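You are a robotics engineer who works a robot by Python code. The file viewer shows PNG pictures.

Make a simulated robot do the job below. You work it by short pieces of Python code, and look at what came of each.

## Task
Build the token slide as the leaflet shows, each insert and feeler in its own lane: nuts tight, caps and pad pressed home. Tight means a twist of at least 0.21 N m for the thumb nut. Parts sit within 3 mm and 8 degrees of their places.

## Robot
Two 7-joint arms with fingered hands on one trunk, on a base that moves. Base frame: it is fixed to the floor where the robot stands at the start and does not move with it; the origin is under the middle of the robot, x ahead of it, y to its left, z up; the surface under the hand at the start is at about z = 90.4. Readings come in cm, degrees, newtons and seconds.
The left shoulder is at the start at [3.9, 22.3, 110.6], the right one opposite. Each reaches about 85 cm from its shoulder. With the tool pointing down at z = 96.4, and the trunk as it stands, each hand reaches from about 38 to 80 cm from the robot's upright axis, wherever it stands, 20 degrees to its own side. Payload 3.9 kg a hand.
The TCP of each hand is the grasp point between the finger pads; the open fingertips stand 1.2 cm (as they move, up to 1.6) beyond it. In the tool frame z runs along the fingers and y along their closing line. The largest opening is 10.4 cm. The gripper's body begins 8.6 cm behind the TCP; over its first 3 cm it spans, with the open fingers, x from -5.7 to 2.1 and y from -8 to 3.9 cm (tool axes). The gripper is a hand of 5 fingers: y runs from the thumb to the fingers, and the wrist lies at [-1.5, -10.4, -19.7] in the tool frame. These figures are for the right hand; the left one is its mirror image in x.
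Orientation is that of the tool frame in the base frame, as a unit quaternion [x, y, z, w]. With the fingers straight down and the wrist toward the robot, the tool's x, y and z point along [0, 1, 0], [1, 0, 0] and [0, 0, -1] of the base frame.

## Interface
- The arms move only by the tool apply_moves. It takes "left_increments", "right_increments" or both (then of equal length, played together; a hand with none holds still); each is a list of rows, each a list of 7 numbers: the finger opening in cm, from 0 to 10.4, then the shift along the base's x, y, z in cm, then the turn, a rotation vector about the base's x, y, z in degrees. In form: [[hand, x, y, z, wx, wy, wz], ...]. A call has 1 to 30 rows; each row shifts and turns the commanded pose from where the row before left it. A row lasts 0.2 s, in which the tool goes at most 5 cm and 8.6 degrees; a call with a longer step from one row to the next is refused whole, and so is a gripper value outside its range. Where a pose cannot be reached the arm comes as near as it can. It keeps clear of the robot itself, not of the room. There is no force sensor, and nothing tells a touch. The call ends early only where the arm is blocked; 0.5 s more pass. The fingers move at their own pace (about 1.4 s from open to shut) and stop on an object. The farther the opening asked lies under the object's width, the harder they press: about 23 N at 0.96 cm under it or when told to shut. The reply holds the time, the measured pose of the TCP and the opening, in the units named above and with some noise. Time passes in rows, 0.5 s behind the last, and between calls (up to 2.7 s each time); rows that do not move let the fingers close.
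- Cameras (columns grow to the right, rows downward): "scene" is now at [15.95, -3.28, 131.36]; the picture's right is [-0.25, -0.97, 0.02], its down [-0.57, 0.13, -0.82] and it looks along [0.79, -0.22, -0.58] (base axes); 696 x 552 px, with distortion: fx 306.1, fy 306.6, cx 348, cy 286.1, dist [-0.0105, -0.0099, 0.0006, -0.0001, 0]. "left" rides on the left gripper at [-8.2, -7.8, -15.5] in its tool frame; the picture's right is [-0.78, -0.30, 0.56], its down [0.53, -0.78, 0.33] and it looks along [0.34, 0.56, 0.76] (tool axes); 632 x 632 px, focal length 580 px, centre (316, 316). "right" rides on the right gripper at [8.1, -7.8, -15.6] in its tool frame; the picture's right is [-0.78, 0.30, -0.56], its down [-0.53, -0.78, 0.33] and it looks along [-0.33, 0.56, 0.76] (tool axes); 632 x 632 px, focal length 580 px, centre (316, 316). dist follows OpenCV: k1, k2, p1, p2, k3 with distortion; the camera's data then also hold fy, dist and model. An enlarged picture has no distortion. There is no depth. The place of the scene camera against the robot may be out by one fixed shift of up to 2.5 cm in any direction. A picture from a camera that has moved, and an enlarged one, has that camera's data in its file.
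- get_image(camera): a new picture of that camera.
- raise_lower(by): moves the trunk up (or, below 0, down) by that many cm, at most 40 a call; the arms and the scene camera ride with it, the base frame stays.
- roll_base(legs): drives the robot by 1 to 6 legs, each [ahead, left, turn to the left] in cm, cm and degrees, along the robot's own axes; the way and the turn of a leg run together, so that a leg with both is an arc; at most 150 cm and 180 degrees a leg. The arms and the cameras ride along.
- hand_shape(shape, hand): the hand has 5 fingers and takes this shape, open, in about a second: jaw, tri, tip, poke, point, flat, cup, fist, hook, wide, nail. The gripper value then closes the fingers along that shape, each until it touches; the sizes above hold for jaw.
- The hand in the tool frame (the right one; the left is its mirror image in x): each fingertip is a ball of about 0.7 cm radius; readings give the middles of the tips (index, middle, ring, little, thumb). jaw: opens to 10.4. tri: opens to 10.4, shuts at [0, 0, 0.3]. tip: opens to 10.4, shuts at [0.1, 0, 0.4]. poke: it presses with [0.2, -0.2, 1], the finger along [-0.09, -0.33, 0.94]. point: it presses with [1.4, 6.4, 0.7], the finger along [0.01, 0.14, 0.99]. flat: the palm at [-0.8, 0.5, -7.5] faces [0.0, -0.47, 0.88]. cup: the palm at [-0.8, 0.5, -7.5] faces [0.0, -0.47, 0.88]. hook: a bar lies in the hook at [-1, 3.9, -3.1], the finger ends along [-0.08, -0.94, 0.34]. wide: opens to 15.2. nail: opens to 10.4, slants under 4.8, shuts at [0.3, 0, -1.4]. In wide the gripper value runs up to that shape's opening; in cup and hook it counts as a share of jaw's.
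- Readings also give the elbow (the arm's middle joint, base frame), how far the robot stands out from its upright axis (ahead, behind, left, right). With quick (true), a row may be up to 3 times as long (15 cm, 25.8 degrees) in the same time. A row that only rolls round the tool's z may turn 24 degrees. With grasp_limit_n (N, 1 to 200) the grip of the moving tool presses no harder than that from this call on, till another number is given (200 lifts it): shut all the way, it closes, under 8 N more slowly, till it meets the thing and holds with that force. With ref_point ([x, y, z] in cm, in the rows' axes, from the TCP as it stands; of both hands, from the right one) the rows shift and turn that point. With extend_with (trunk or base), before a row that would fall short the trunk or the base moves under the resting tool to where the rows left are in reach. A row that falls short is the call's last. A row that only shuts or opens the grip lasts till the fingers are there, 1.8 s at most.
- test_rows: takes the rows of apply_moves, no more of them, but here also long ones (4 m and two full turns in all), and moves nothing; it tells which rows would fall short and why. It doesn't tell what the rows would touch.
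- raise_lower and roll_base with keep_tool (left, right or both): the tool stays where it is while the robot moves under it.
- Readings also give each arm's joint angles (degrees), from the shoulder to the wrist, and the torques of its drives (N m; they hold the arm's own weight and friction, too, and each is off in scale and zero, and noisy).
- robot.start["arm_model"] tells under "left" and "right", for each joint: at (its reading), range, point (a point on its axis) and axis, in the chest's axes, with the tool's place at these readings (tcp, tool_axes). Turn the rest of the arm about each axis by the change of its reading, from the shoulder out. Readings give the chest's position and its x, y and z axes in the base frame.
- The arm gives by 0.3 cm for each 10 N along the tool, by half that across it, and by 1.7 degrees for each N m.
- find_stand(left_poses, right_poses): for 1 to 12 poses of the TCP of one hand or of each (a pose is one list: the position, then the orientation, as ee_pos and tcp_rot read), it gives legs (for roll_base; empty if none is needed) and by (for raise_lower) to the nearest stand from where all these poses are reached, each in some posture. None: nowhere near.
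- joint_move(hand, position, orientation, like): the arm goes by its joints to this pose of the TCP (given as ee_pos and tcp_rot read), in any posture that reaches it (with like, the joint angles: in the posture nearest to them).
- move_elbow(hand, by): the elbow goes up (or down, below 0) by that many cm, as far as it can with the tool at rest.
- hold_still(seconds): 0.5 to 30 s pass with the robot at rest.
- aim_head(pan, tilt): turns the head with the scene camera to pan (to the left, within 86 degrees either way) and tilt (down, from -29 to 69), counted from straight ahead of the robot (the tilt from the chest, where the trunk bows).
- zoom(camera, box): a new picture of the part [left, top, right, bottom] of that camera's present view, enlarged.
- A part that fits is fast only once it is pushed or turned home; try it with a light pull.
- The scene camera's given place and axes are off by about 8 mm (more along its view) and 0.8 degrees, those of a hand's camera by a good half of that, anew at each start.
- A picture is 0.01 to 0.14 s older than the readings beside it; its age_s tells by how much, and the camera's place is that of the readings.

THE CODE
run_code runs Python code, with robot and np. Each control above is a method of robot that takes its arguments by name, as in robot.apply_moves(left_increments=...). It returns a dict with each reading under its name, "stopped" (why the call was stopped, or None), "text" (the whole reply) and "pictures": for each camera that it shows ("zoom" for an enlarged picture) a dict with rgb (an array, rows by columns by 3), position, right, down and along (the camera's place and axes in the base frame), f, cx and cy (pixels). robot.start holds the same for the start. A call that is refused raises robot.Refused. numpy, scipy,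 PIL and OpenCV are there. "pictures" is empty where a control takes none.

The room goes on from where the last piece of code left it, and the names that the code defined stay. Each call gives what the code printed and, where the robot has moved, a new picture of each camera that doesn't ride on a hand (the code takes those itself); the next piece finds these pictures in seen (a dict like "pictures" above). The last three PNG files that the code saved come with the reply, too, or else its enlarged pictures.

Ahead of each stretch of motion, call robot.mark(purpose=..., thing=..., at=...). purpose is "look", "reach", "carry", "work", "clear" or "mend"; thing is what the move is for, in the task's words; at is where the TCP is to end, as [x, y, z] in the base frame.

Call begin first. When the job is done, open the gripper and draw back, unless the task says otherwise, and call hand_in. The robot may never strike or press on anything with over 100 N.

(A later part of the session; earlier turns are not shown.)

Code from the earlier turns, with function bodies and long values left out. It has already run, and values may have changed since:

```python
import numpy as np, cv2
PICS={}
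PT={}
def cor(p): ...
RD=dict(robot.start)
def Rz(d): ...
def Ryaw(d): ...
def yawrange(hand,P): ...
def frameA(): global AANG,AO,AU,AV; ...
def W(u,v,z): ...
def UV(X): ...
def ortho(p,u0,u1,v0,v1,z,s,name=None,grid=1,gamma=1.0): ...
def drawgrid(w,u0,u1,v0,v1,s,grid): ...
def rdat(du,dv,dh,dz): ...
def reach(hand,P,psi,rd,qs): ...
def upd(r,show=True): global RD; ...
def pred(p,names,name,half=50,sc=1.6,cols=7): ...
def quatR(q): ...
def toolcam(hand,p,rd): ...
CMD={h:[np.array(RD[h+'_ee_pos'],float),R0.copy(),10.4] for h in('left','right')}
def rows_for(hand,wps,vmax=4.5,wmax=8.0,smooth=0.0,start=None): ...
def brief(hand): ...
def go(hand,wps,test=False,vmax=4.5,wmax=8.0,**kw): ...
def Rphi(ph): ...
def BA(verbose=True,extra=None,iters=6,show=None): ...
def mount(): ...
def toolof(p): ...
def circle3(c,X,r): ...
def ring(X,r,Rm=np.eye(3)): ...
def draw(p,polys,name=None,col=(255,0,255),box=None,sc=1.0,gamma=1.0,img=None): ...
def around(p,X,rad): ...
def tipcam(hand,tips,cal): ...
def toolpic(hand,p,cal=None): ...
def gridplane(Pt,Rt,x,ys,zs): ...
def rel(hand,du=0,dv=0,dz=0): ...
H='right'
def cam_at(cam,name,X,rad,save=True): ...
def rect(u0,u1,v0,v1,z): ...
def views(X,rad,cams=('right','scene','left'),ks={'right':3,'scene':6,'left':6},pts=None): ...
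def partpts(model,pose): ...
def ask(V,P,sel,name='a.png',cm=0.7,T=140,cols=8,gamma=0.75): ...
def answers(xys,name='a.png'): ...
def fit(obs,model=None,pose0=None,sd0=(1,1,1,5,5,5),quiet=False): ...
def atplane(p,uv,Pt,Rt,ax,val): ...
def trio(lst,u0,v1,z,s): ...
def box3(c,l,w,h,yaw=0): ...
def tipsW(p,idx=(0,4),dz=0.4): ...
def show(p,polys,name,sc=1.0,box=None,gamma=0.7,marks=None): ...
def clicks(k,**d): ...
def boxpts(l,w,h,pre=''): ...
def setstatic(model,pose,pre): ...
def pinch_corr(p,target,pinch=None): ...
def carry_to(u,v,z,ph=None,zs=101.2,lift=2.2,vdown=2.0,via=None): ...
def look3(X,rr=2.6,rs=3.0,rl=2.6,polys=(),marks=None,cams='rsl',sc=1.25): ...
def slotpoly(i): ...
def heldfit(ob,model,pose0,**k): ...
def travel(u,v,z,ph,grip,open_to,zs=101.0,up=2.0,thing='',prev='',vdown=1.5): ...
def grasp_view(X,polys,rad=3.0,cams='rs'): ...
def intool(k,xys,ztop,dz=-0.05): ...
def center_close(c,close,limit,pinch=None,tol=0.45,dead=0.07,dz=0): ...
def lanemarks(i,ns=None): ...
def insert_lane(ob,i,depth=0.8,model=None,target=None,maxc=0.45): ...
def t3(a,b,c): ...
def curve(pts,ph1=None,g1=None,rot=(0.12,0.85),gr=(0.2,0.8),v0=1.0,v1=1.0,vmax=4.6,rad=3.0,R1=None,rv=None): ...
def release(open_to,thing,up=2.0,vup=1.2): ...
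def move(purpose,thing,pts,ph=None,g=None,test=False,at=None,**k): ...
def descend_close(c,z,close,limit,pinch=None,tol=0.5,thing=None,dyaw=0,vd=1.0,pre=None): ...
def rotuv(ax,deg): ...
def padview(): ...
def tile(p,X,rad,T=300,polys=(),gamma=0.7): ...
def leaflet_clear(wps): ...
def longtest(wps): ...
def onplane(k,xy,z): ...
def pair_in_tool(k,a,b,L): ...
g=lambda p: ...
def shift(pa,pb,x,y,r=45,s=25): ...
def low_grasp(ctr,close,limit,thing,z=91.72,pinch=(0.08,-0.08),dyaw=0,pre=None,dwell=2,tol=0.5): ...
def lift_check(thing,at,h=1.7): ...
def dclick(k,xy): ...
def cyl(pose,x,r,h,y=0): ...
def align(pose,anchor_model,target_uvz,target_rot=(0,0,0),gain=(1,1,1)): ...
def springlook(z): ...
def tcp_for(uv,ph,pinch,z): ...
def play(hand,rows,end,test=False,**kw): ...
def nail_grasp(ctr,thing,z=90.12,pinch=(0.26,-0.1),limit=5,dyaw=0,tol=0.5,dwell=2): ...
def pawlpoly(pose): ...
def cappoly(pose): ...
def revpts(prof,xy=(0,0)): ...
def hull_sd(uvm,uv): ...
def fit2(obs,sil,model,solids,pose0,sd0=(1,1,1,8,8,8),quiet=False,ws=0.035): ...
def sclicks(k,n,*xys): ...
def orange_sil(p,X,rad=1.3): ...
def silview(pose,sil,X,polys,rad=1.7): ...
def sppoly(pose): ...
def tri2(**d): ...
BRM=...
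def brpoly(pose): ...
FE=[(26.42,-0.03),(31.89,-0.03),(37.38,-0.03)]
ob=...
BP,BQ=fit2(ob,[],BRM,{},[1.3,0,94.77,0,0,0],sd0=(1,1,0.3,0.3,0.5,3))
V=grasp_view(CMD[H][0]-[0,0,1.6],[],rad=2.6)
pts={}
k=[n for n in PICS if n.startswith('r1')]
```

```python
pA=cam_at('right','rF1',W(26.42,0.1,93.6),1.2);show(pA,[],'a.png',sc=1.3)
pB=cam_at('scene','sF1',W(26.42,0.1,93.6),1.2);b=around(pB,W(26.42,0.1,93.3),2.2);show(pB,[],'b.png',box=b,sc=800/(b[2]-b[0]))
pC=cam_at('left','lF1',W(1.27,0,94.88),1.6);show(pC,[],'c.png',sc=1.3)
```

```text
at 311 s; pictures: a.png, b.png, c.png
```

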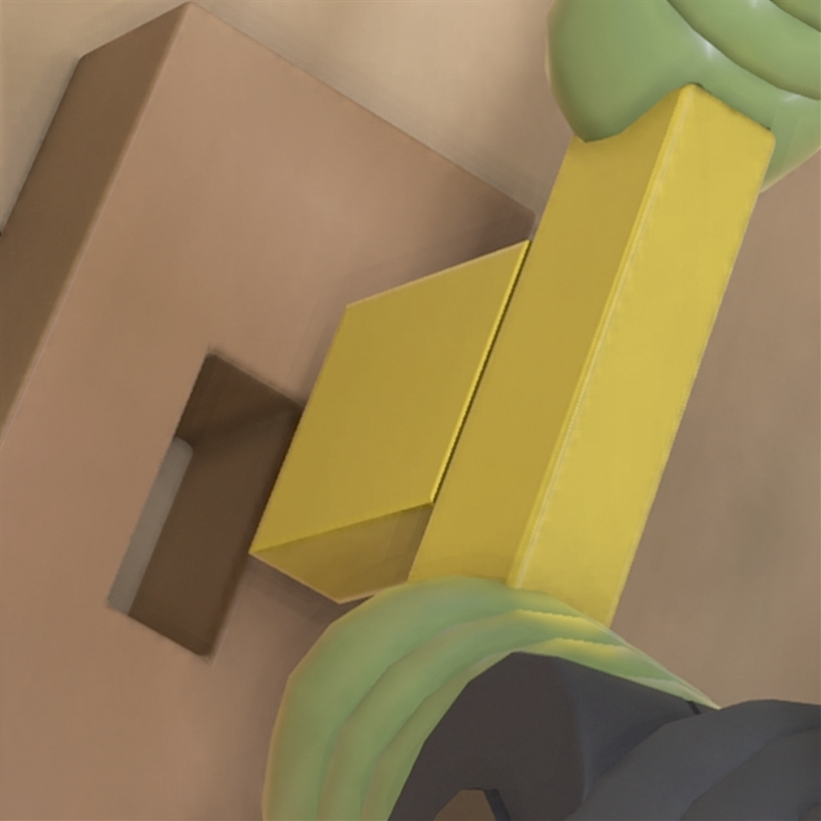

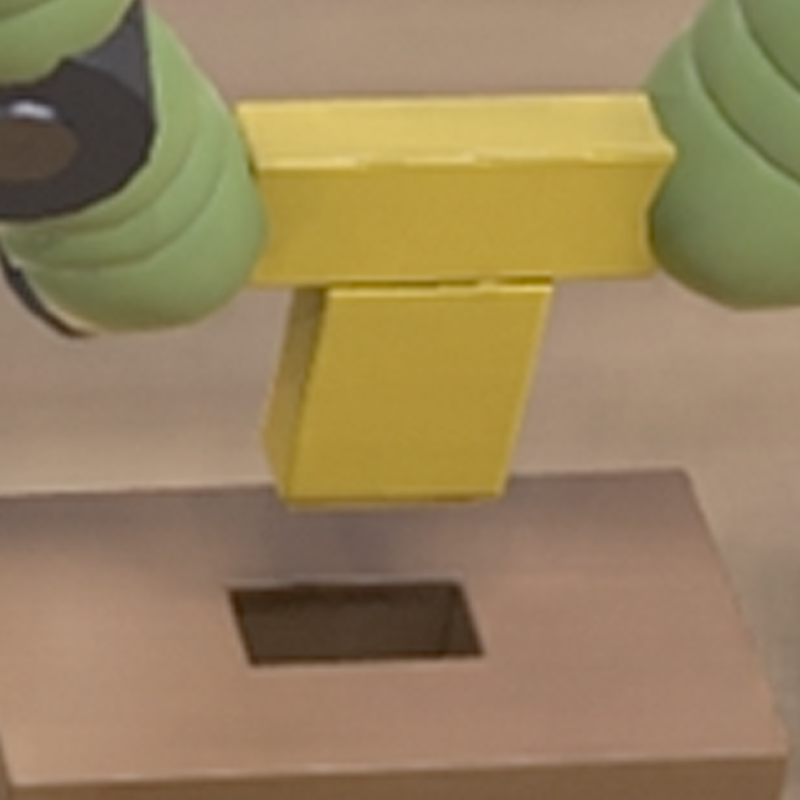

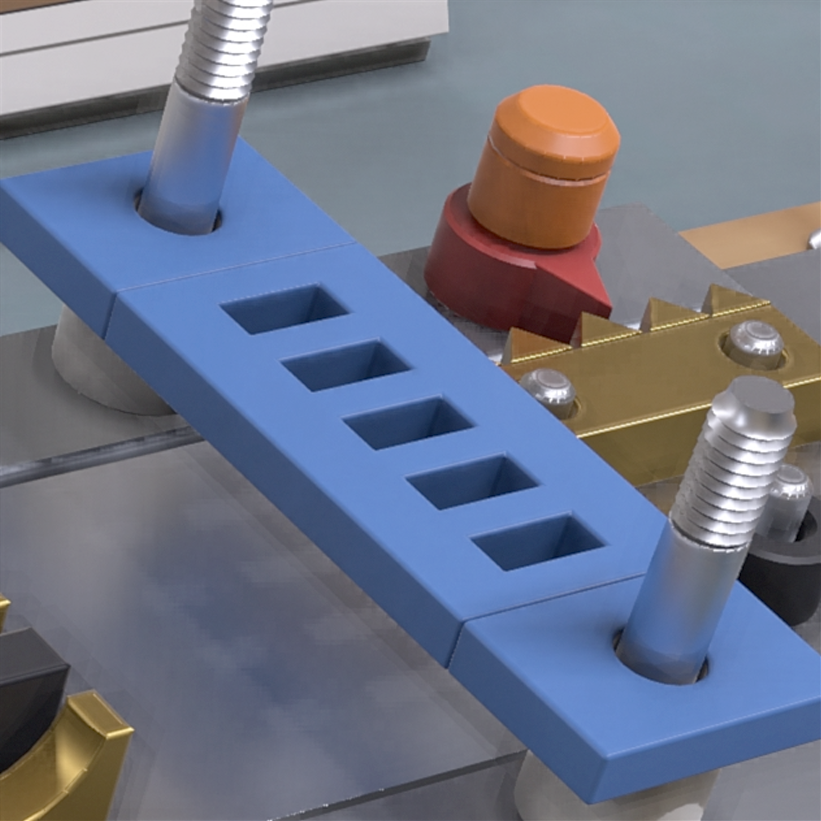

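```python
def sizes(k,xys,z):
    P=np.array([onplane(k,xy,z) for xy in xys]);return np.linalg.norm(np.roll(P,-1,0)-P,axis=1).round(3)
print('slot3',sizes('c',[(343,417),(441,394),(476,427),(376,451)],94.88),'slot5',sizes('c',[(470,538),(571,512),(610,545),(507,572)],94.88),'slot1',sizes('c',[(219,303),(317,282),(351,312),(252,335)],94.88),'bridge',sizes('c',[(118,292),(357,243),(660,572),(463,623)],94.88))
print('holder a',sizes('a',[(212,351),(311,405),(209,659),(108,604)],91.62),'holder b',sizes('b',[(228,588),(463,582),(487,658),(248,665)],91.62))
print('stem a',sizes('a',[(347,305),(249,552),(340,603)],92.73),'stem b',sizes('b',[(283,505),(506,501),(260,432)],92.73),'head b',sizes('b',[(254,167),(676,157),(648,93),(237,103)],95.42))
```

```text
slot3 [1.263 0.592 1.285 0.593] slot5 [1.295 0.578 1.318 0.577] slot1 [1.27  0.572 1.295 0.592] bridge [3.087 5.808 2.478 5.782]
holder a [0.586 1.346 0.577 1.334] holder b [1.338 0.579 1.35  0.585]
stem a [1.266 0.508 1.357] stem b [1.243 1.373 0.56 ] head b [2.284 0.498 2.243 0.494]
at 311 s; pictures: none, as the robot has not moved
```

```python
FM={}
for n,(a,b) in dict(NL=(-1,-1),NR=(1,-1),FL=(-1,1),FR=(1,1)).items():
    FM[n]=(1.14*a,0.25*b,0);FM[n.lower()]=(0.625*a,0.25*b,-2.62);FM['t'+n.lower()]=(0.625*a,0.25*b,-0.92)
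s=UV(CMD[H][0]);T=np.array([1.16,0.95,98.35])
move('carry','yellow feeler',[(s[0]-0.6,s[1],99.3),(T[0]+4,T[1],100.3),(T[0],T[1],100.0),tuple(T)],90,None,at=(T[0],T[1],96.3),v1=0.5)
def laneview(i,z=95.6,rad=2.0):
    global V
    V=look3(W(1.27,2.08-1.05*(i-1),z),rr=rad,rs=rad,rl=rad)
    for c,n in(('right','a'),('scene','b'),('left','c')):
        p=V[c];b=around(p,W(1.27,2.08-1.05*(i-1),z),rad);b=[max(0,b[0]),max(0,b[1]),min(p['rgb'].shape[1],b[2]),min(p['rgb'].shape[0],b[3])]
        show(p,[],n+'.png',box=b,sc=min(800/(b[2]-b[0]),800/(b[3]-b[1])))
laneview(2,96.0,2.3)
```

```text
t 314.4 uvz [ 1.263  1.12  98.21 ] err [ 0.147 -0.134 -0.14 ] rot err [ 0.11 -0.01  0.04] grip 2.17 q [106.7, 24.9, -95.4, 78.9, 117.9, -58.2, -30.4] chest [3.61, 18.73, 111.42]
at 314 s; pictures: scene, a.png, b.png, c.png
```

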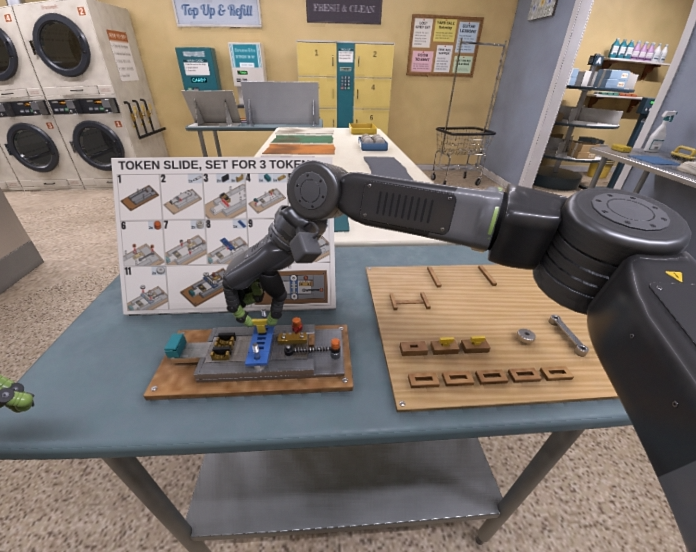

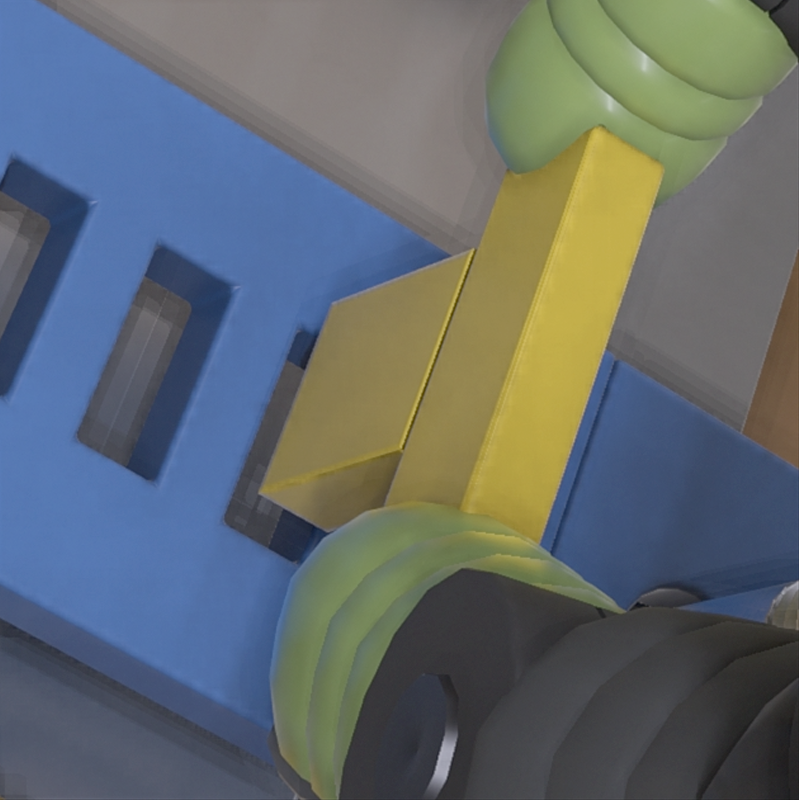

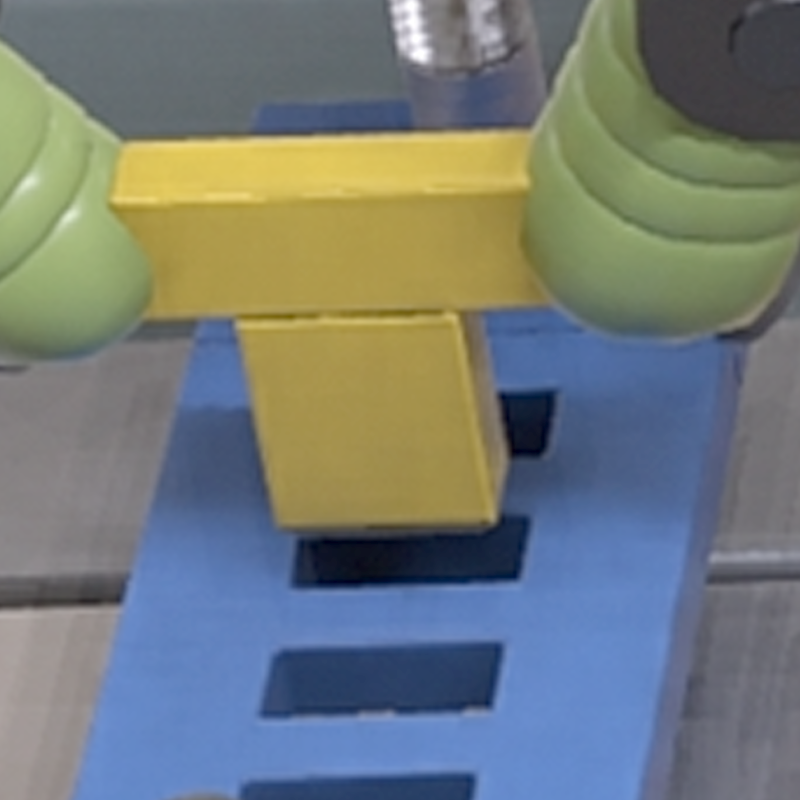

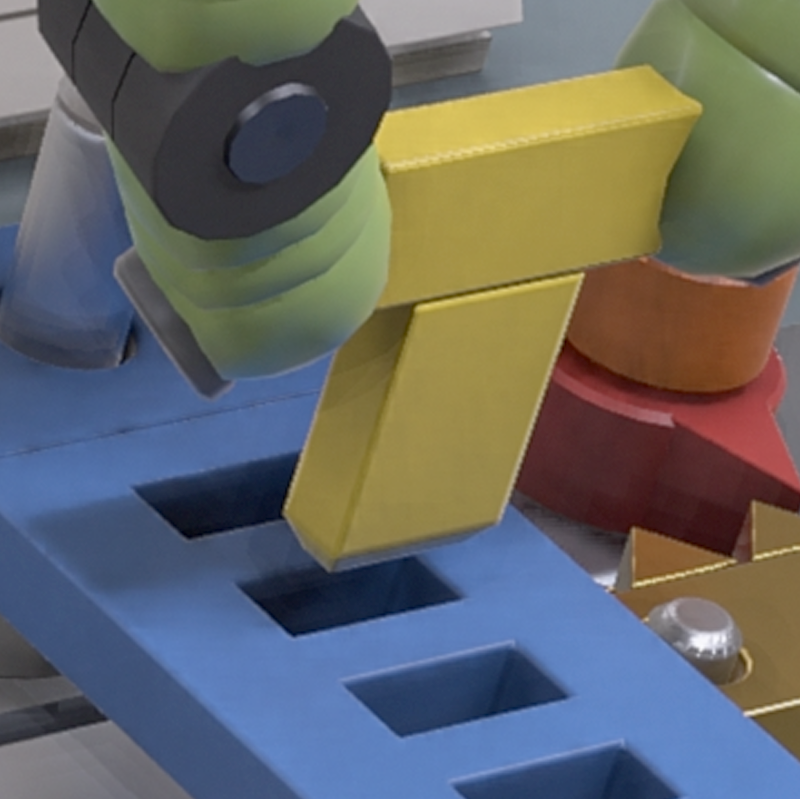

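```python
for i in range(1,6):
    for n,(a,b) in dict(nl=(-1,-1),nr=(1,-1),fl=(-1,1),fr=(1,1)).items(): PT['B%d%s'%(i,n)]=PT['Bs%d'%i]+AU*0.655*a+AV*0.29*b
ob=clicks('a',nl=(333,302),nr=(259,492),fr=(327,531),tnl=(474,247),tnr=(402,451),NL=(597,127),FL=(664,168),B2nl=(298,327),B2nr=(222,522),B2fr=(298,564),B3nl=(157,242),B3fl=(238,287),B3fr=(157,484),B3nr=(76,438))
ob+=clicks('b',nl=(275,528),nr=(496,523),fr=(510,460),tnl=(238,321),tnr=(457,315),NL=(111,204),FL=(121,143),B2nl=(290,589),B2nr=(522,579),B2fr=(530,515),B3fl=(273,650),B3fr=(504,641),B3nr=(495,709),B3nl=(258,718))
ob+=clicks('c',nl=(330,562),nr=(500,521),fl=(284,512),tnl=(415,307),tnr=(583,272),NR=(703,109),FR=(650,65),NL=(388,169),B2fl=(238,584),B2nl=(292,638),B2nr=(465,597),B3fl=(342,682),B3fr=(515,642),B3nr=(572,696),B3nl=(401,738))
def ffit(ob,i):
    pose,Q=fit2(ob,[],FM,{},[1.27,2.08-1.05*(i-1),CMD[H][0][2]-0.45,0,0,0]);bc=np.mean([Q[n] for n in('nl','nr','fl','fr')],0);d=UV(PT['Bs%d'%i])-bc;print('bottom',bc,'corr',d);return pose,d
pose,d=ffit(ob,2)
```

```text
pose [ 1.264  0.838 98.031  1.521 -0.033 -0.066] sd [0.012 0.014 0.012 0.331 0.316 0.484]
res r.nl:0.02 r.nr:0.03 r.fr:0.02 r.tnl:0.03 r.tnr:0.04 r.NL:0.02 r.FL:0.01 r.B2nl:0.02 r.B2nr:0.01 r.B2fr:0.02 r.B3nl:0.01 r.B3fl:0.01 r.B3fr:0.00 r.B3nr:0.01 s.nl:0.03 s.nr:0.02 s.fr:0.02 s.tnl:0.05 s.tnr:0.02 s.NL:0.02 s.FL:0.03 s.B2nl:0.01 s.B2nr:0.02 s.B2fr:0.03 s.B3fl:0.02 s.B3fr:0.02 s.B3nr:0.02 s.B3nl:0.01 l.nl:0.02 l.nr:0.05 l.fl:0.04 l.tnl:0.02 l.tnr:0.03 l.NR:0.02 l.FR:0.03 l.NL:0.02 l.B2fl:0.02 l.B2nl:0.01 l.B2nr:0.01 l.B3fl:0.00 l.B3fr:0.00 l.B3nr:0.02 l.B3nl:0.00 | sil 
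bottom [ 1.266  0.907 95.411] corr [ 0.007  0.116 -0.527]
at 314 s; pictures: none, as the robot has not moved
```

```python
def feed(d,depth=0.55,dyaw=0):
    t0=RD['right_joint torques']
    go(H,[(rel(H,d[0],d[1],min(0,d[2]+0.35)),Rz(dyaw)@CMD[H][1],None,0.25),(rel(H,d[0],d[1],d[2]-0.1),None,None,0.16),(rel(H,d[0],d[1],d[2]-depth),None,None,0.25)])
    print(np.array(RD['right_joint torques'])-t0,RD['right_fingertips'][0],RD['right_fingertips'][4],UV(CMD[H][0]))
Z0=CMD[H][0][2]+d[2]
feed(d);laneview(2,95.6,2.3)
```

```text
t 315.9 uvz [ 1.18   1.073 97.07 ] err [ 0.005 -0.015 -0.203] rot err [ 0.11 -0.01  0.04] grip 2.17 q [105.5, 25.0, -95.6, 79.1, 117.1, -57.3, -30.6] chest [3.62, 18.73, 111.42]
[-0.12 -0.78 -0.16  0.13 -0.11  0.08  0.01] [-0.04, 1.6, 0.34] [-0.02, -1.81, 0.19] [ 1.167  1.066 97.273]
at 316 s; pictures: scene, a.png, b.png, c.png
```

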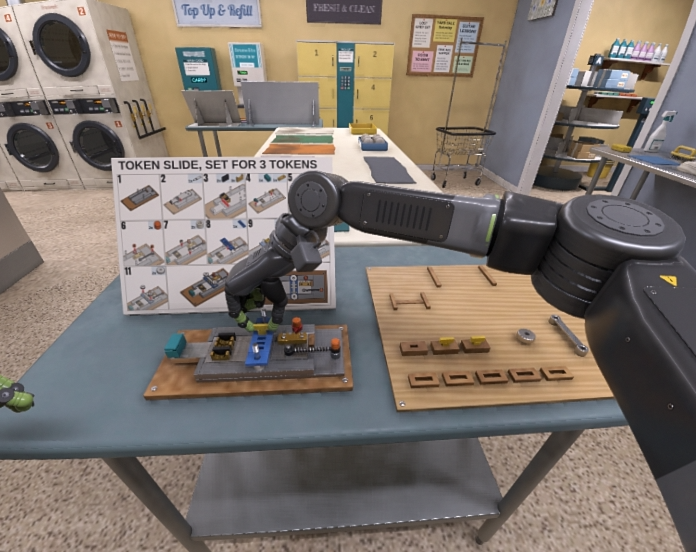

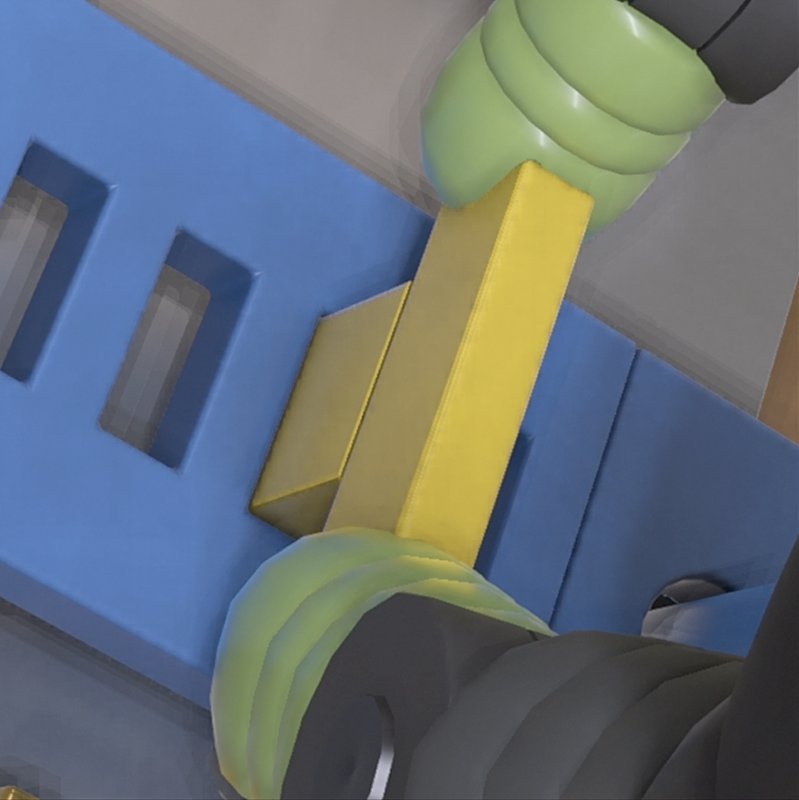

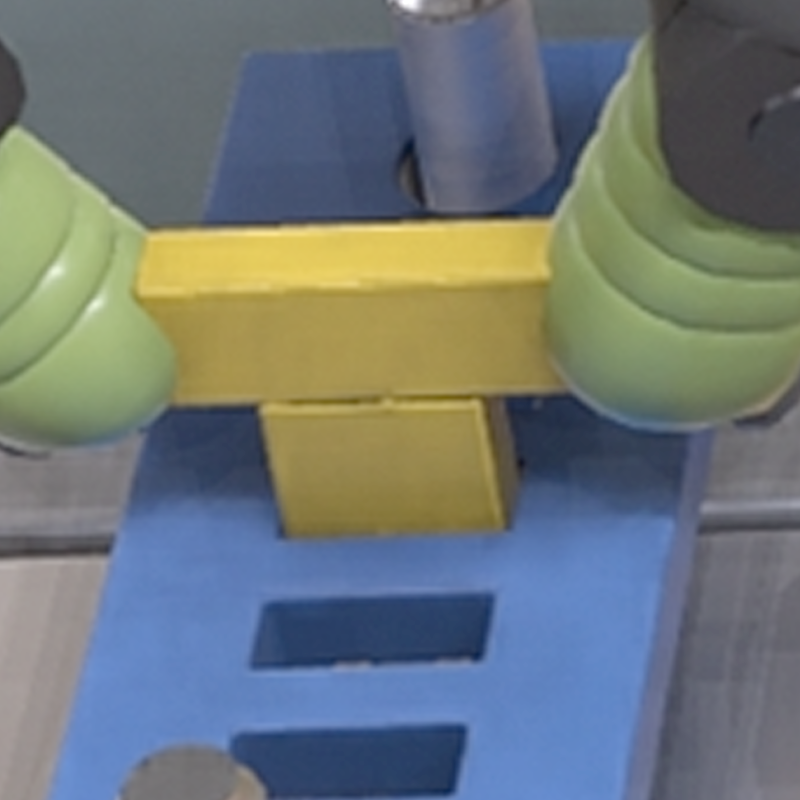

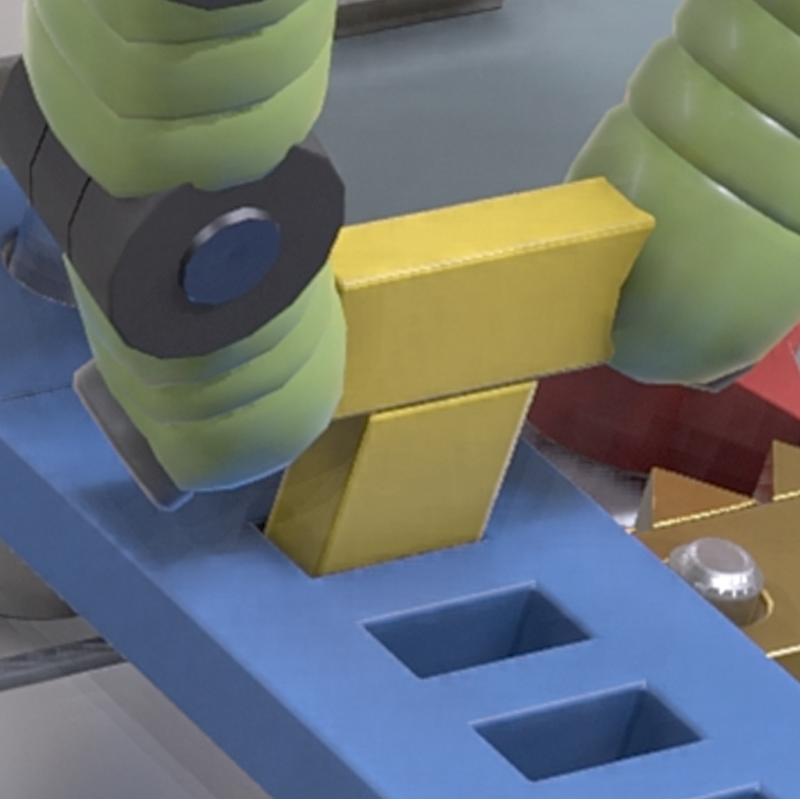

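```python
def feeler_next(j,last=False):
    P=CMD[H][0].copy()
    go(H,[(np.r_[P[:2],96.5],None,None,0.3)])
    robot.mark(purpose='clear',thing='yellow feeler',at=[float(P[0]),float(P[1]),98.3])
    go(H,[(None,None,3.3),(np.r_[P[:2],98.3],None,None,0.9)])
    if last: return
    s=UV(CMD[H][0]);T=np.array([FE[j][0]+0.02,FE[j][1]+0.07,95.3])
    move('reach','yellow feeler',[(s[0]+0.6,s[1],100.0),(T[0]-4,T[1],99.0),(T[0],T[1],97.3),tuple(T)],90,3.4,at=(T[0],T[1],93.6),v1=0.7)
    V=grasp_view(W(*FE[j],92.8),[],rad=3.0,cams='r');look3(W(1.3,0,95.3),rl=4,rs=4,cams='sl')
feeler_next(1)
```

```text
t 316.9 uvz [ 1.073  1.154 96.3  ] err [ 0.105  0.075 -0.2  ] rot err [ 0.11 -0.01  0.04] grip 2.17 q [104.8, 25.0, -95.8, 79.4, 116.6, -56.7, -30.5] chest [3.62, 18.72, 111.42]
t 318.8 uvz [ 1.145  1.097 97.97 ] err [ 0.035  0.015 -0.33 ] rot err [ 0.11 -0.01  0.04] grip 3.4 q [106.1, 25.0, -94.6, 78.9, 117.1, -58.6, -30.2] chest [3.61, 18.73, 111.42]
t 322.3 uvz [32.073  0.195 95.05 ] err [ 0.121 -0.19  -0.25 ] rot err [ 0.11 -0.01  0.04] grip 3.46 q [102.5, 67.0, -92.5, 91.2, 123.9, -72.9, -58.5] chest [3.5, 18.59, 111.24]
at 322 s; pictures: scene, a.png, b.png, c.png
```

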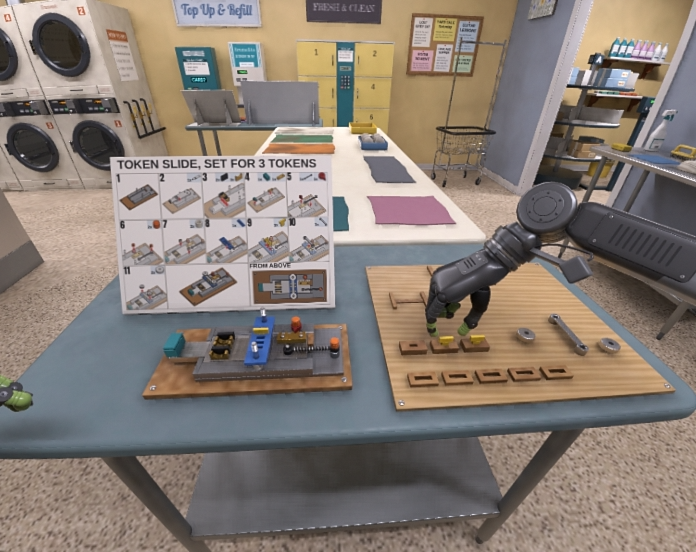

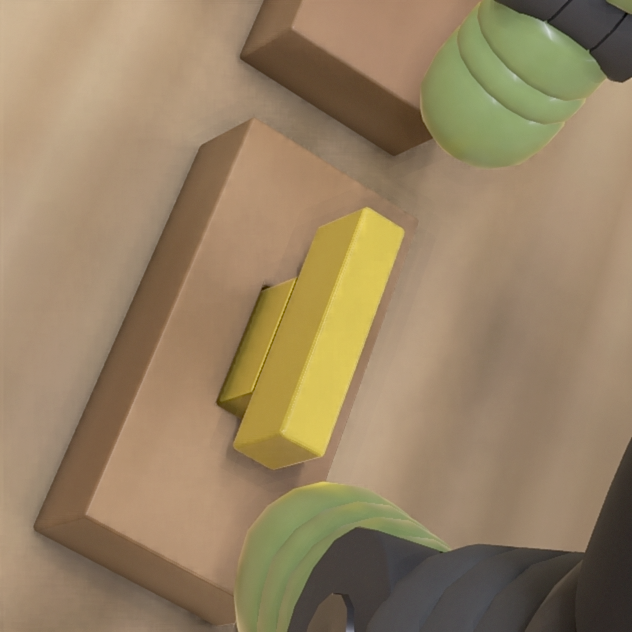

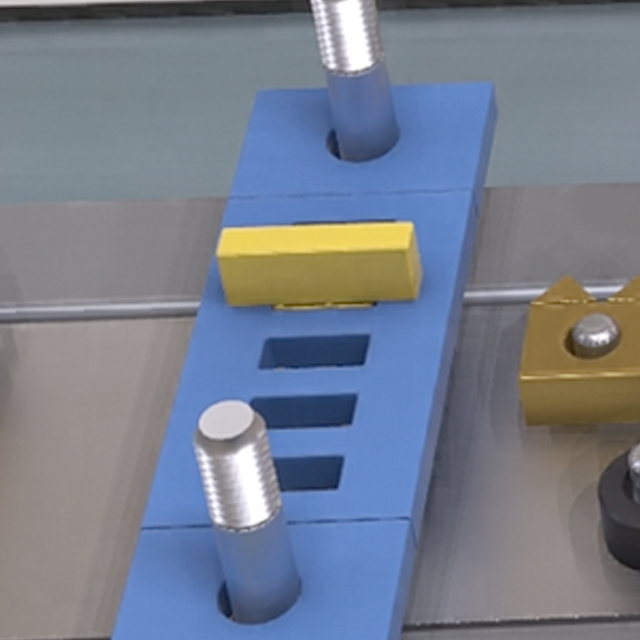

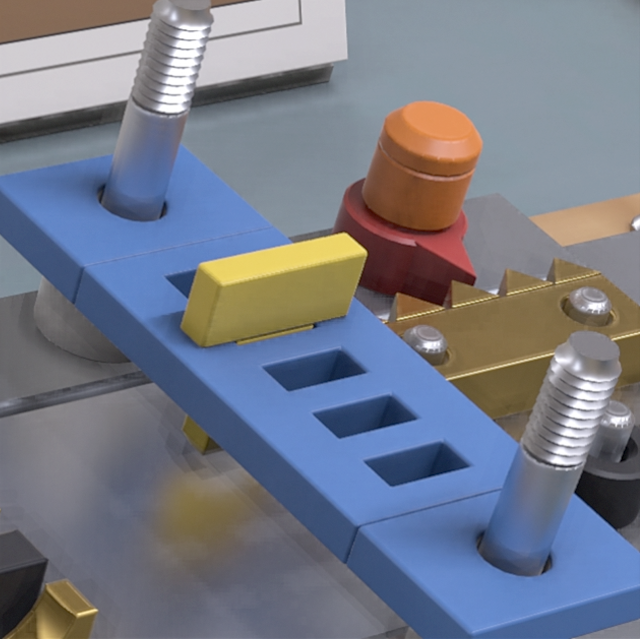

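```python
def feeler_pick(cs,i):
    o=intool('a',cs,93.22,dz=-0.05);m=(o[0]+o[1])/2-(o[2]+o[3])/2;yaw=np.degrees(np.arctan2(m[0],m[1]));print('yaw',yaw,'len',np.linalg.norm(m))
    descend_close(o.mean(0)+[0.02,0,0],93.62,0.0,7,pinch=(0.08,-0.07),thing='yellow feeler',vd=0.6)
    robot.mark(purpose='carry',thing='yellow feeler',at=[float(x) for x in W(1.3,2.08-1.05*(i-1),96.5)])
    go(H,[(rel(H,0,0,0.4),None,None,0.4),(rel(H,0,0,2.0),None,None,0.6)]);print(RD['right_fingertips'][0],RD['right_fingertips'][4])
    return grasp_view(CMD[H][0]-[0,0,1.6],[],rad=2.6)
V=feeler_pick([(366,207),(404,229),(322,456),(281,433)],3)
```

```text
in tool [[0.38, 1.2, 2.03], [-0.08, 1.22, 2.03], [-0.09, -1.18, 2.03], [0.38, -1.18, 2.03]] mean [0.15 0.02 2.03]
yaw 0.13039643668904596 len 2.3915318334602276
centre by uv [-0.09 -0.09 -0.  ]
t 324.4 uvz [32.035  0.076 93.5  ] err [ 0.08 -0.23 -0.12] rot err [ 0.23 -0.02  0.04] grip 1.94 q [100.5, 67.3, -92.7, 91.9, 123.3, -71.0, -59.3] chest [3.5, 18.6, 111.24]
[0.05, 1.47, 0.31] [-0.01, -1.91, 0.32]
t 325.6 uvz [31.788  0.038 95.46 ] err [ 0.09  0.02 -0.16] rot err [ 0.23 -0.02  0.04] grip 1.93 q [102.2, 67.1, -91.4, 91.7, 123.5, -73.4, -57.7] chest [3.49, 18.6, 111.25]
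[0.05, 1.47, 0.31] [-0.01, -1.91, 0.32]
at 326 s; pictures: scene, a.png, b.png
```

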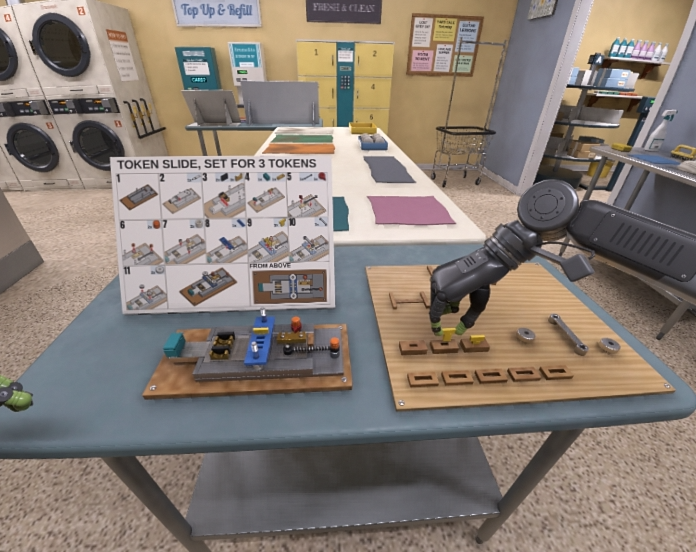

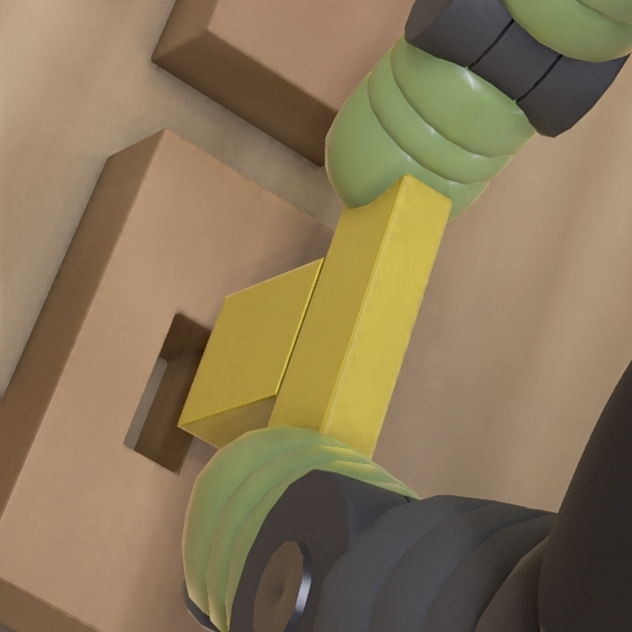

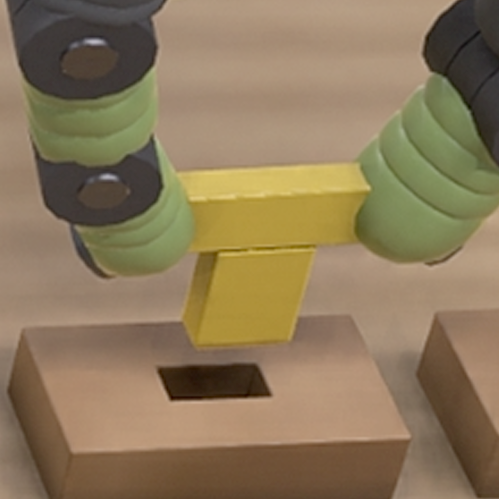

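```python
def feeler_carry(i):
    s=UV(CMD[H][0]);T=np.array([1.15,1.065-1.05*(i-2),98.35])
    move('carry','yellow feeler',[(s[0]-0.6,s[1],99.3),(T[0]+4,T[1]*0.8,100.6),(T[0],T[1],100.2),tuple(T)],90,None,at=(T[0],T[1],96.5),v1=0.5)
    laneview(i,96.0,2.3)
feeler_carry(3)
```

```text
t 329.0 uvz [ 1.188  0.097 98.23 ] err [ 0.073 -0.053 -0.12 ] rot err [ 0.11 -0.01  0.04] grip 1.85 q [105.2, 25.7, -94.1, 81.3, 115.5, -58.0, -28.2] chest [3.28, 18.81, 111.89]
at 329 s; pictures: scene, a.png, b.png, c.png
```

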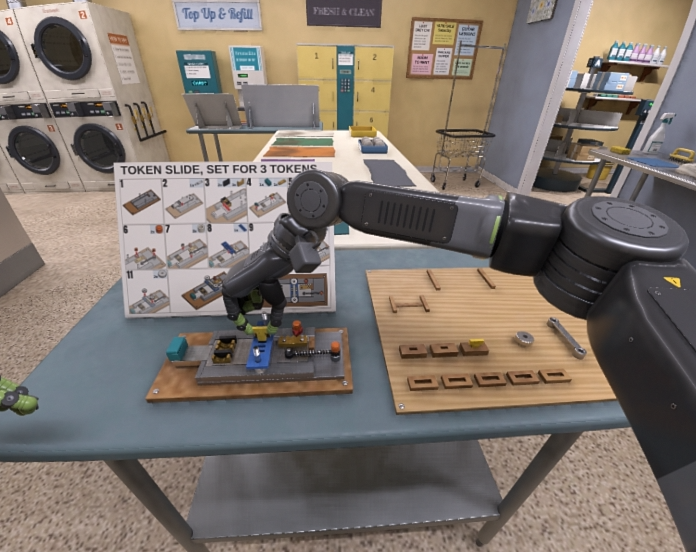

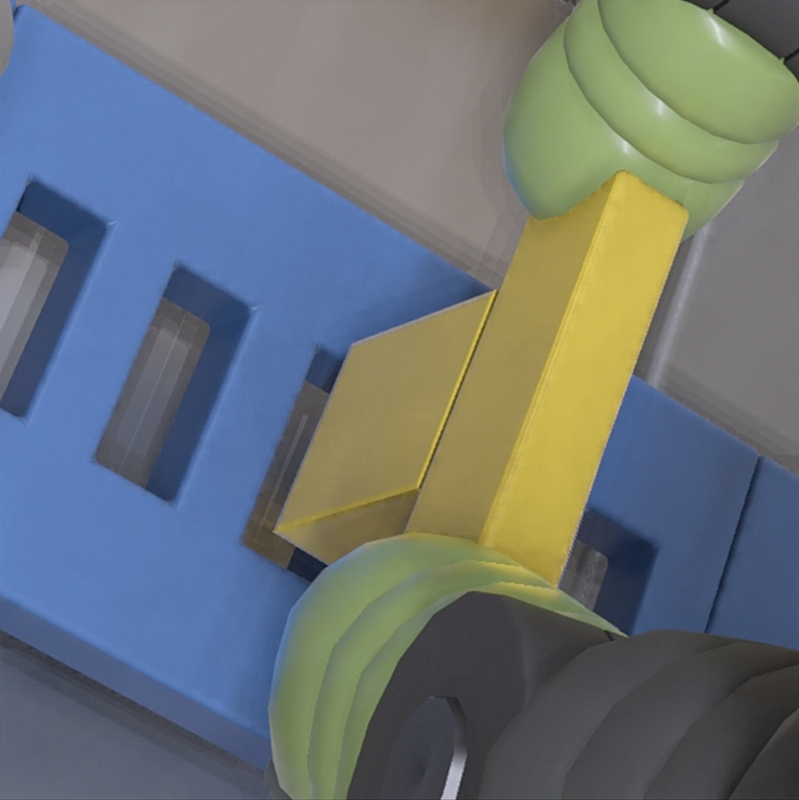

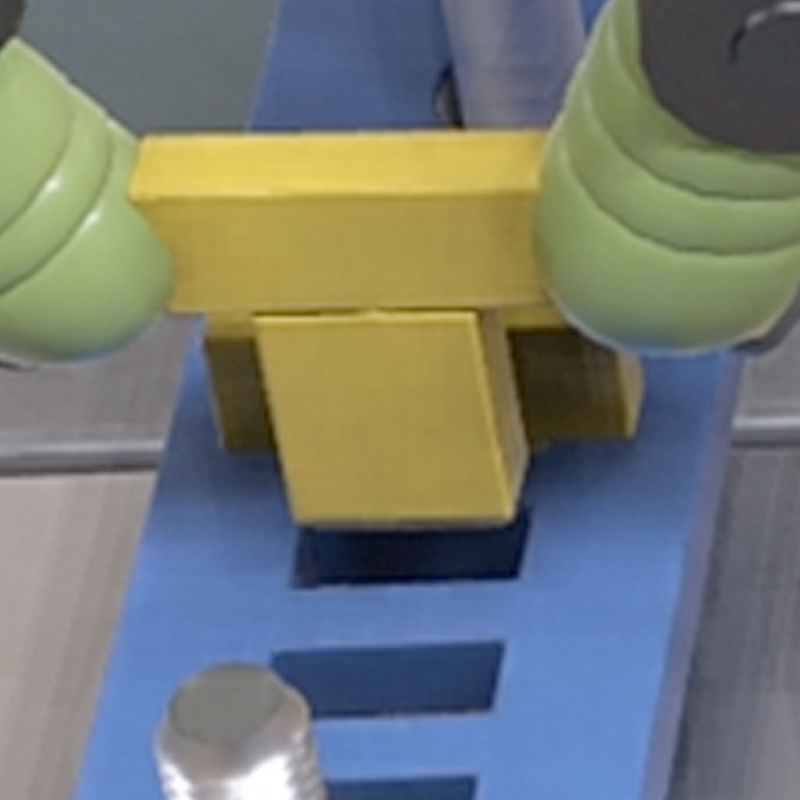

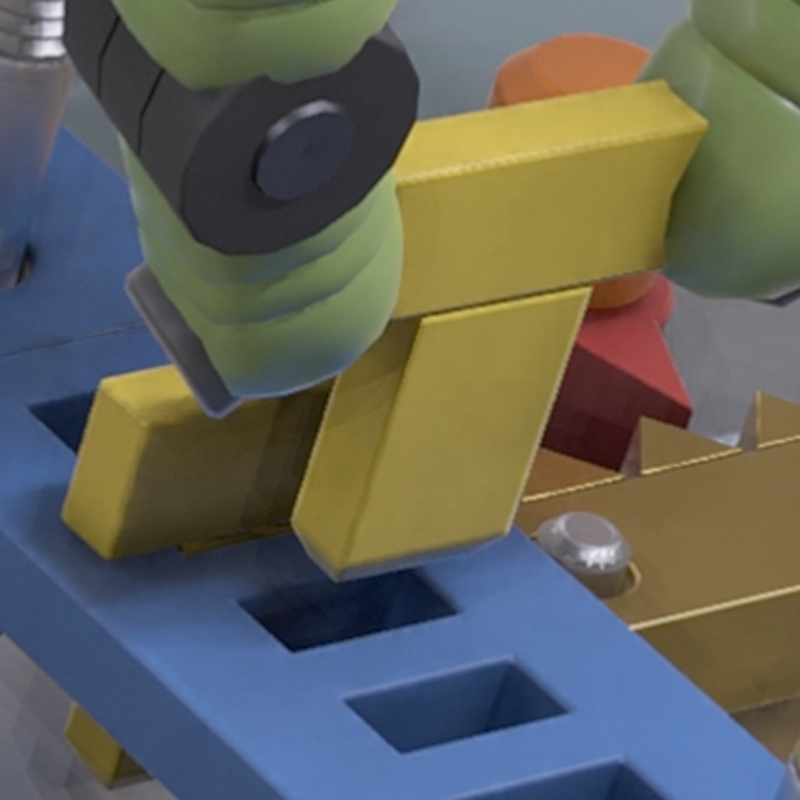

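```python
ob=clicks('a',nl=(352,343),nr=(274,530),fr=(332,567),tnl=(496,289),tnr=(419,489),NL=(620,170),FL=(689,213),B3nl=(317,345),B3nr=(242,542),B4nl=(176,262),B4fl=(257,308),B4fr=(176,505),B4nr=(93,459))
ob+=clicks('b',nl=(295,522),nr=(514,520),fr=(528,457),tnl=(255,318),tnr=(474,314),NL=(129,198),FL=(141,137),B3nl=(292,588),B3nr=(521,577),B3fr=(531,511),B4fl=(273,652),B4fr=(505,641),B4nr=(496,710))
ob+=clicks('c',nl=(339,573),nr=(510,531),fl=(291,522),tnl=(423,320),tnr=(591,286),NR=(709,126),FR=(663,80),B3fl=(238,600),B3nl=(293,654),B3nr=(463,612),B4fl=(343,699),B4fr=(514,657),B4nr=(572,711),B4nl=(402,754))
pose,d=ffit(ob,3);assert np.abs(d[:2]).max()<0.25 and abs(pose[5])<2.5
feed(d);laneview(3,95.6,2.3)
```

```text
pose [ 1.356 -0.148 98.014  0.772 -0.156 -1.419] sd [0.014 0.015 0.012 0.34  0.377 0.548]
res r.nl:0.02 r.nr:0.03 r.fr:0.06 r.tnl:0.03 r.tnr:0.03 r.NL:0.01 r.FL:0.01 r.B3nl:0.00 r.B3nr:0.01 r.B4nl:0.01 r.B4fl:0.01 r.B4fr:0.01 r.B4nr:0.01 s.nl:0.04 s.nr:0.02 s.fr:0.03 s.tnl:0.04 s.tnr:0.02 s.NL:0.01 s.FL:0.04 s.B3nl:0.02 s.B3nr:0.02 s.B3fr:0.02 s.B4fl:0.03 s.B4fr:0.02 s.B4nr:0.03 l.nl:0.02 l.nr:0.07 l.fl:0.04 l.tnl:0.03 l.tnr:0.03 l.NR:0.05 l.FR:0.02 l.B3fl:0.02 l.B3nl:0.01 l.B3nr:0.01 l.B4fl:0.01 l.B4fr:0.00 l.B4nr:0.01 l.B4nl:0.00 | sil 
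bottom [ 1.364 -0.113 95.394] corr [-0.093  0.086 -0.513]
t 330.5 uvz [ 1.124  0.166 97.17 ] err [ 0.051 -0.077 -0.117] rot err [ 0.11 -0.01  0.04] grip 1.85 q [104.0, 25.6, -94.2, 81.2, 114.7, -57.2, -28.5] chest [3.28, 18.81, 111.89]
[-0.05 -0.2   0.2  -0.35  0.05 -0.08 -0.11] [0.05, 1.47, 0.31] [0.08, -1.93, 0.29] [ 1.057  0.101 97.287]
at 331 s; pictures: scene, a.png, b.png, c.png
```

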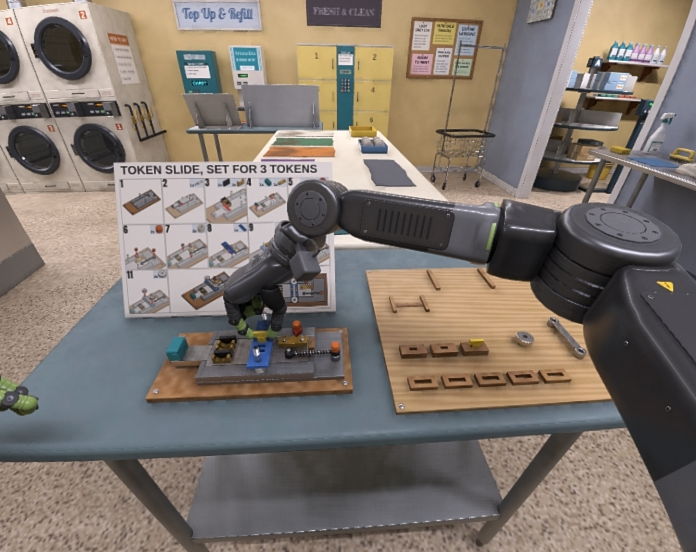

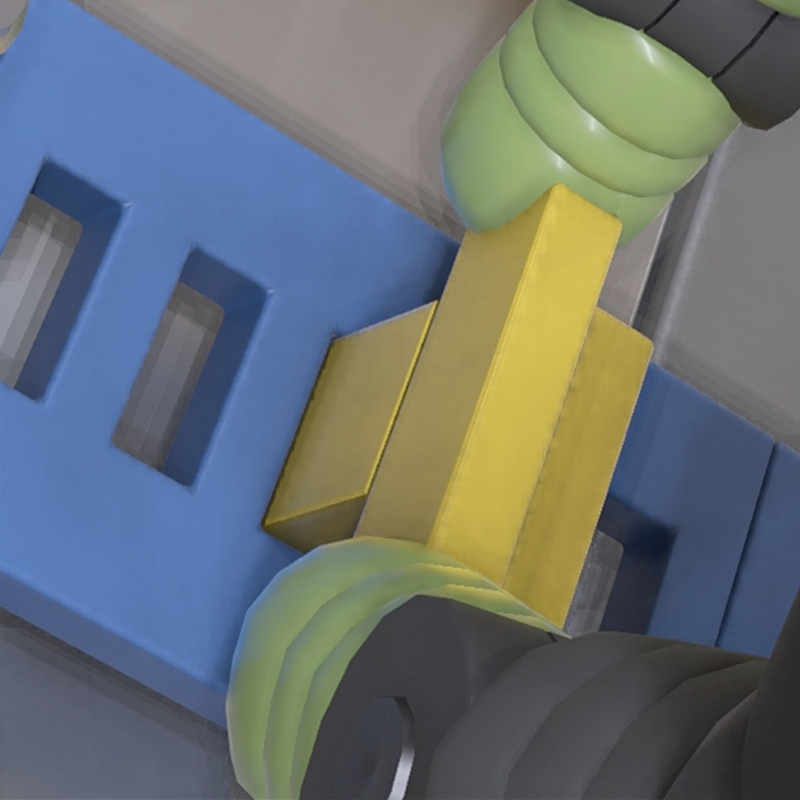

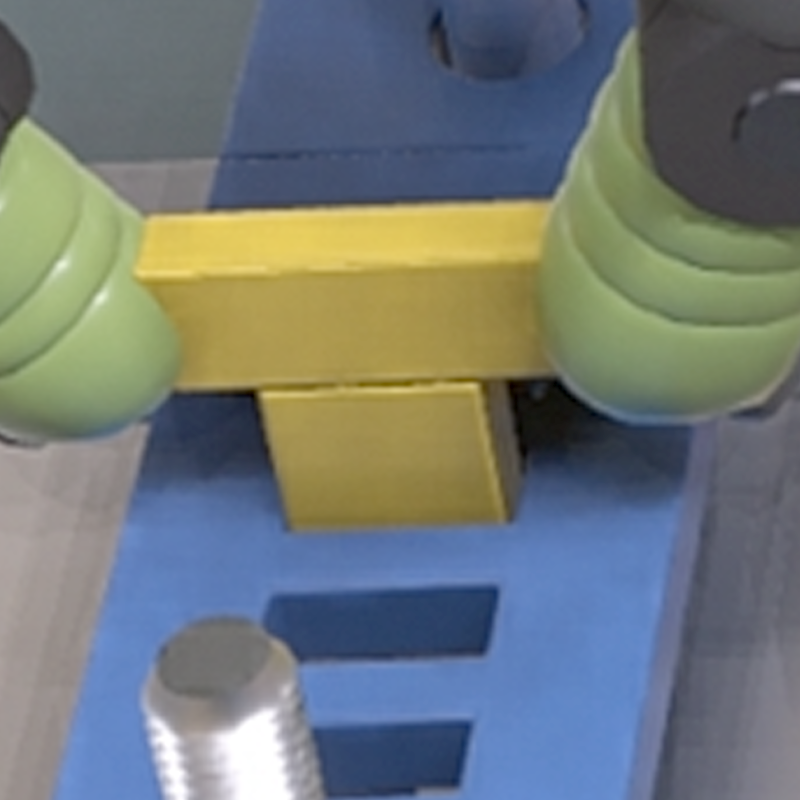

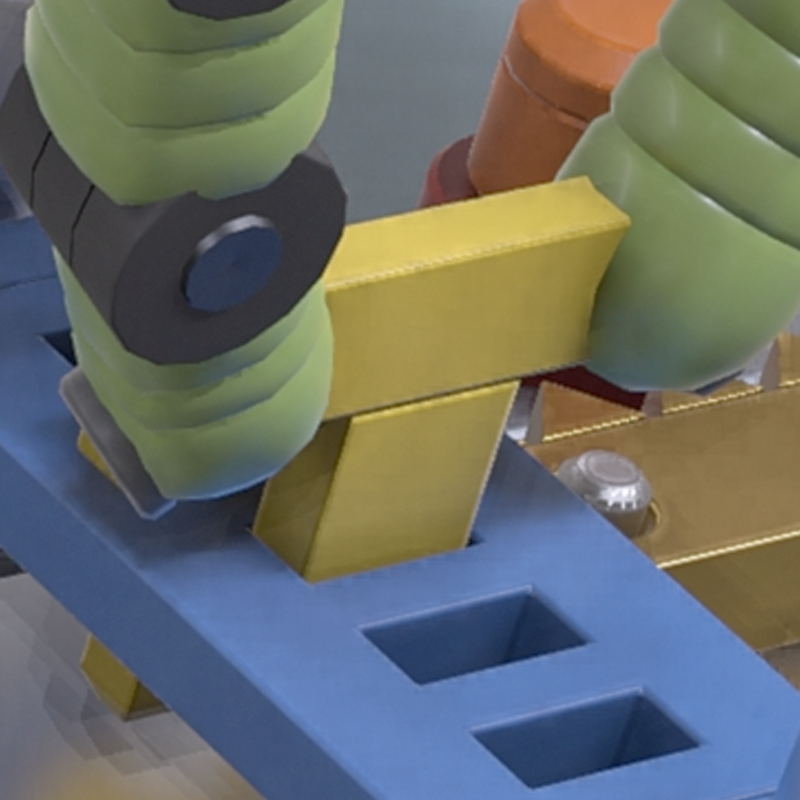

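```python
feeler_next(2)
```

```text
t 331.7 uvz [ 1.192  0.179 96.2  ] err [ 0.051 -0.147 -0.3  ] rot err [ 0.11 -0.01  0.04] grip 1.85 q [103.1, 25.7, -94.4, 81.3, 114.2, -56.6, -28.8] chest [3.28, 18.81, 111.89]
t 333.6 uvz [ 1.338  0.32  98.16 ] err [ 0.161 -0.317 -0.14 ] rot err [ 0.11 -0.01  0.04] grip 3.13 q [104.5, 25.6, -93.2, 80.7, 114.8, -58.6, -28.4] chest [3.27, 18.82, 111.89]
t 336.4 uvz [37.72  -0.025 95.21 ] err [-0.125 -0.302 -0.09 ] rot err [ 0.23 -0.02  0.04] grip 3.13 q [100.6, 72.0, -88.5, 87.7, 124.5, -79.4, -64.5] chest [3.49, 18.46, 110.85]
at 336 s; pictures: scene, a.png, b.png, c.png
```

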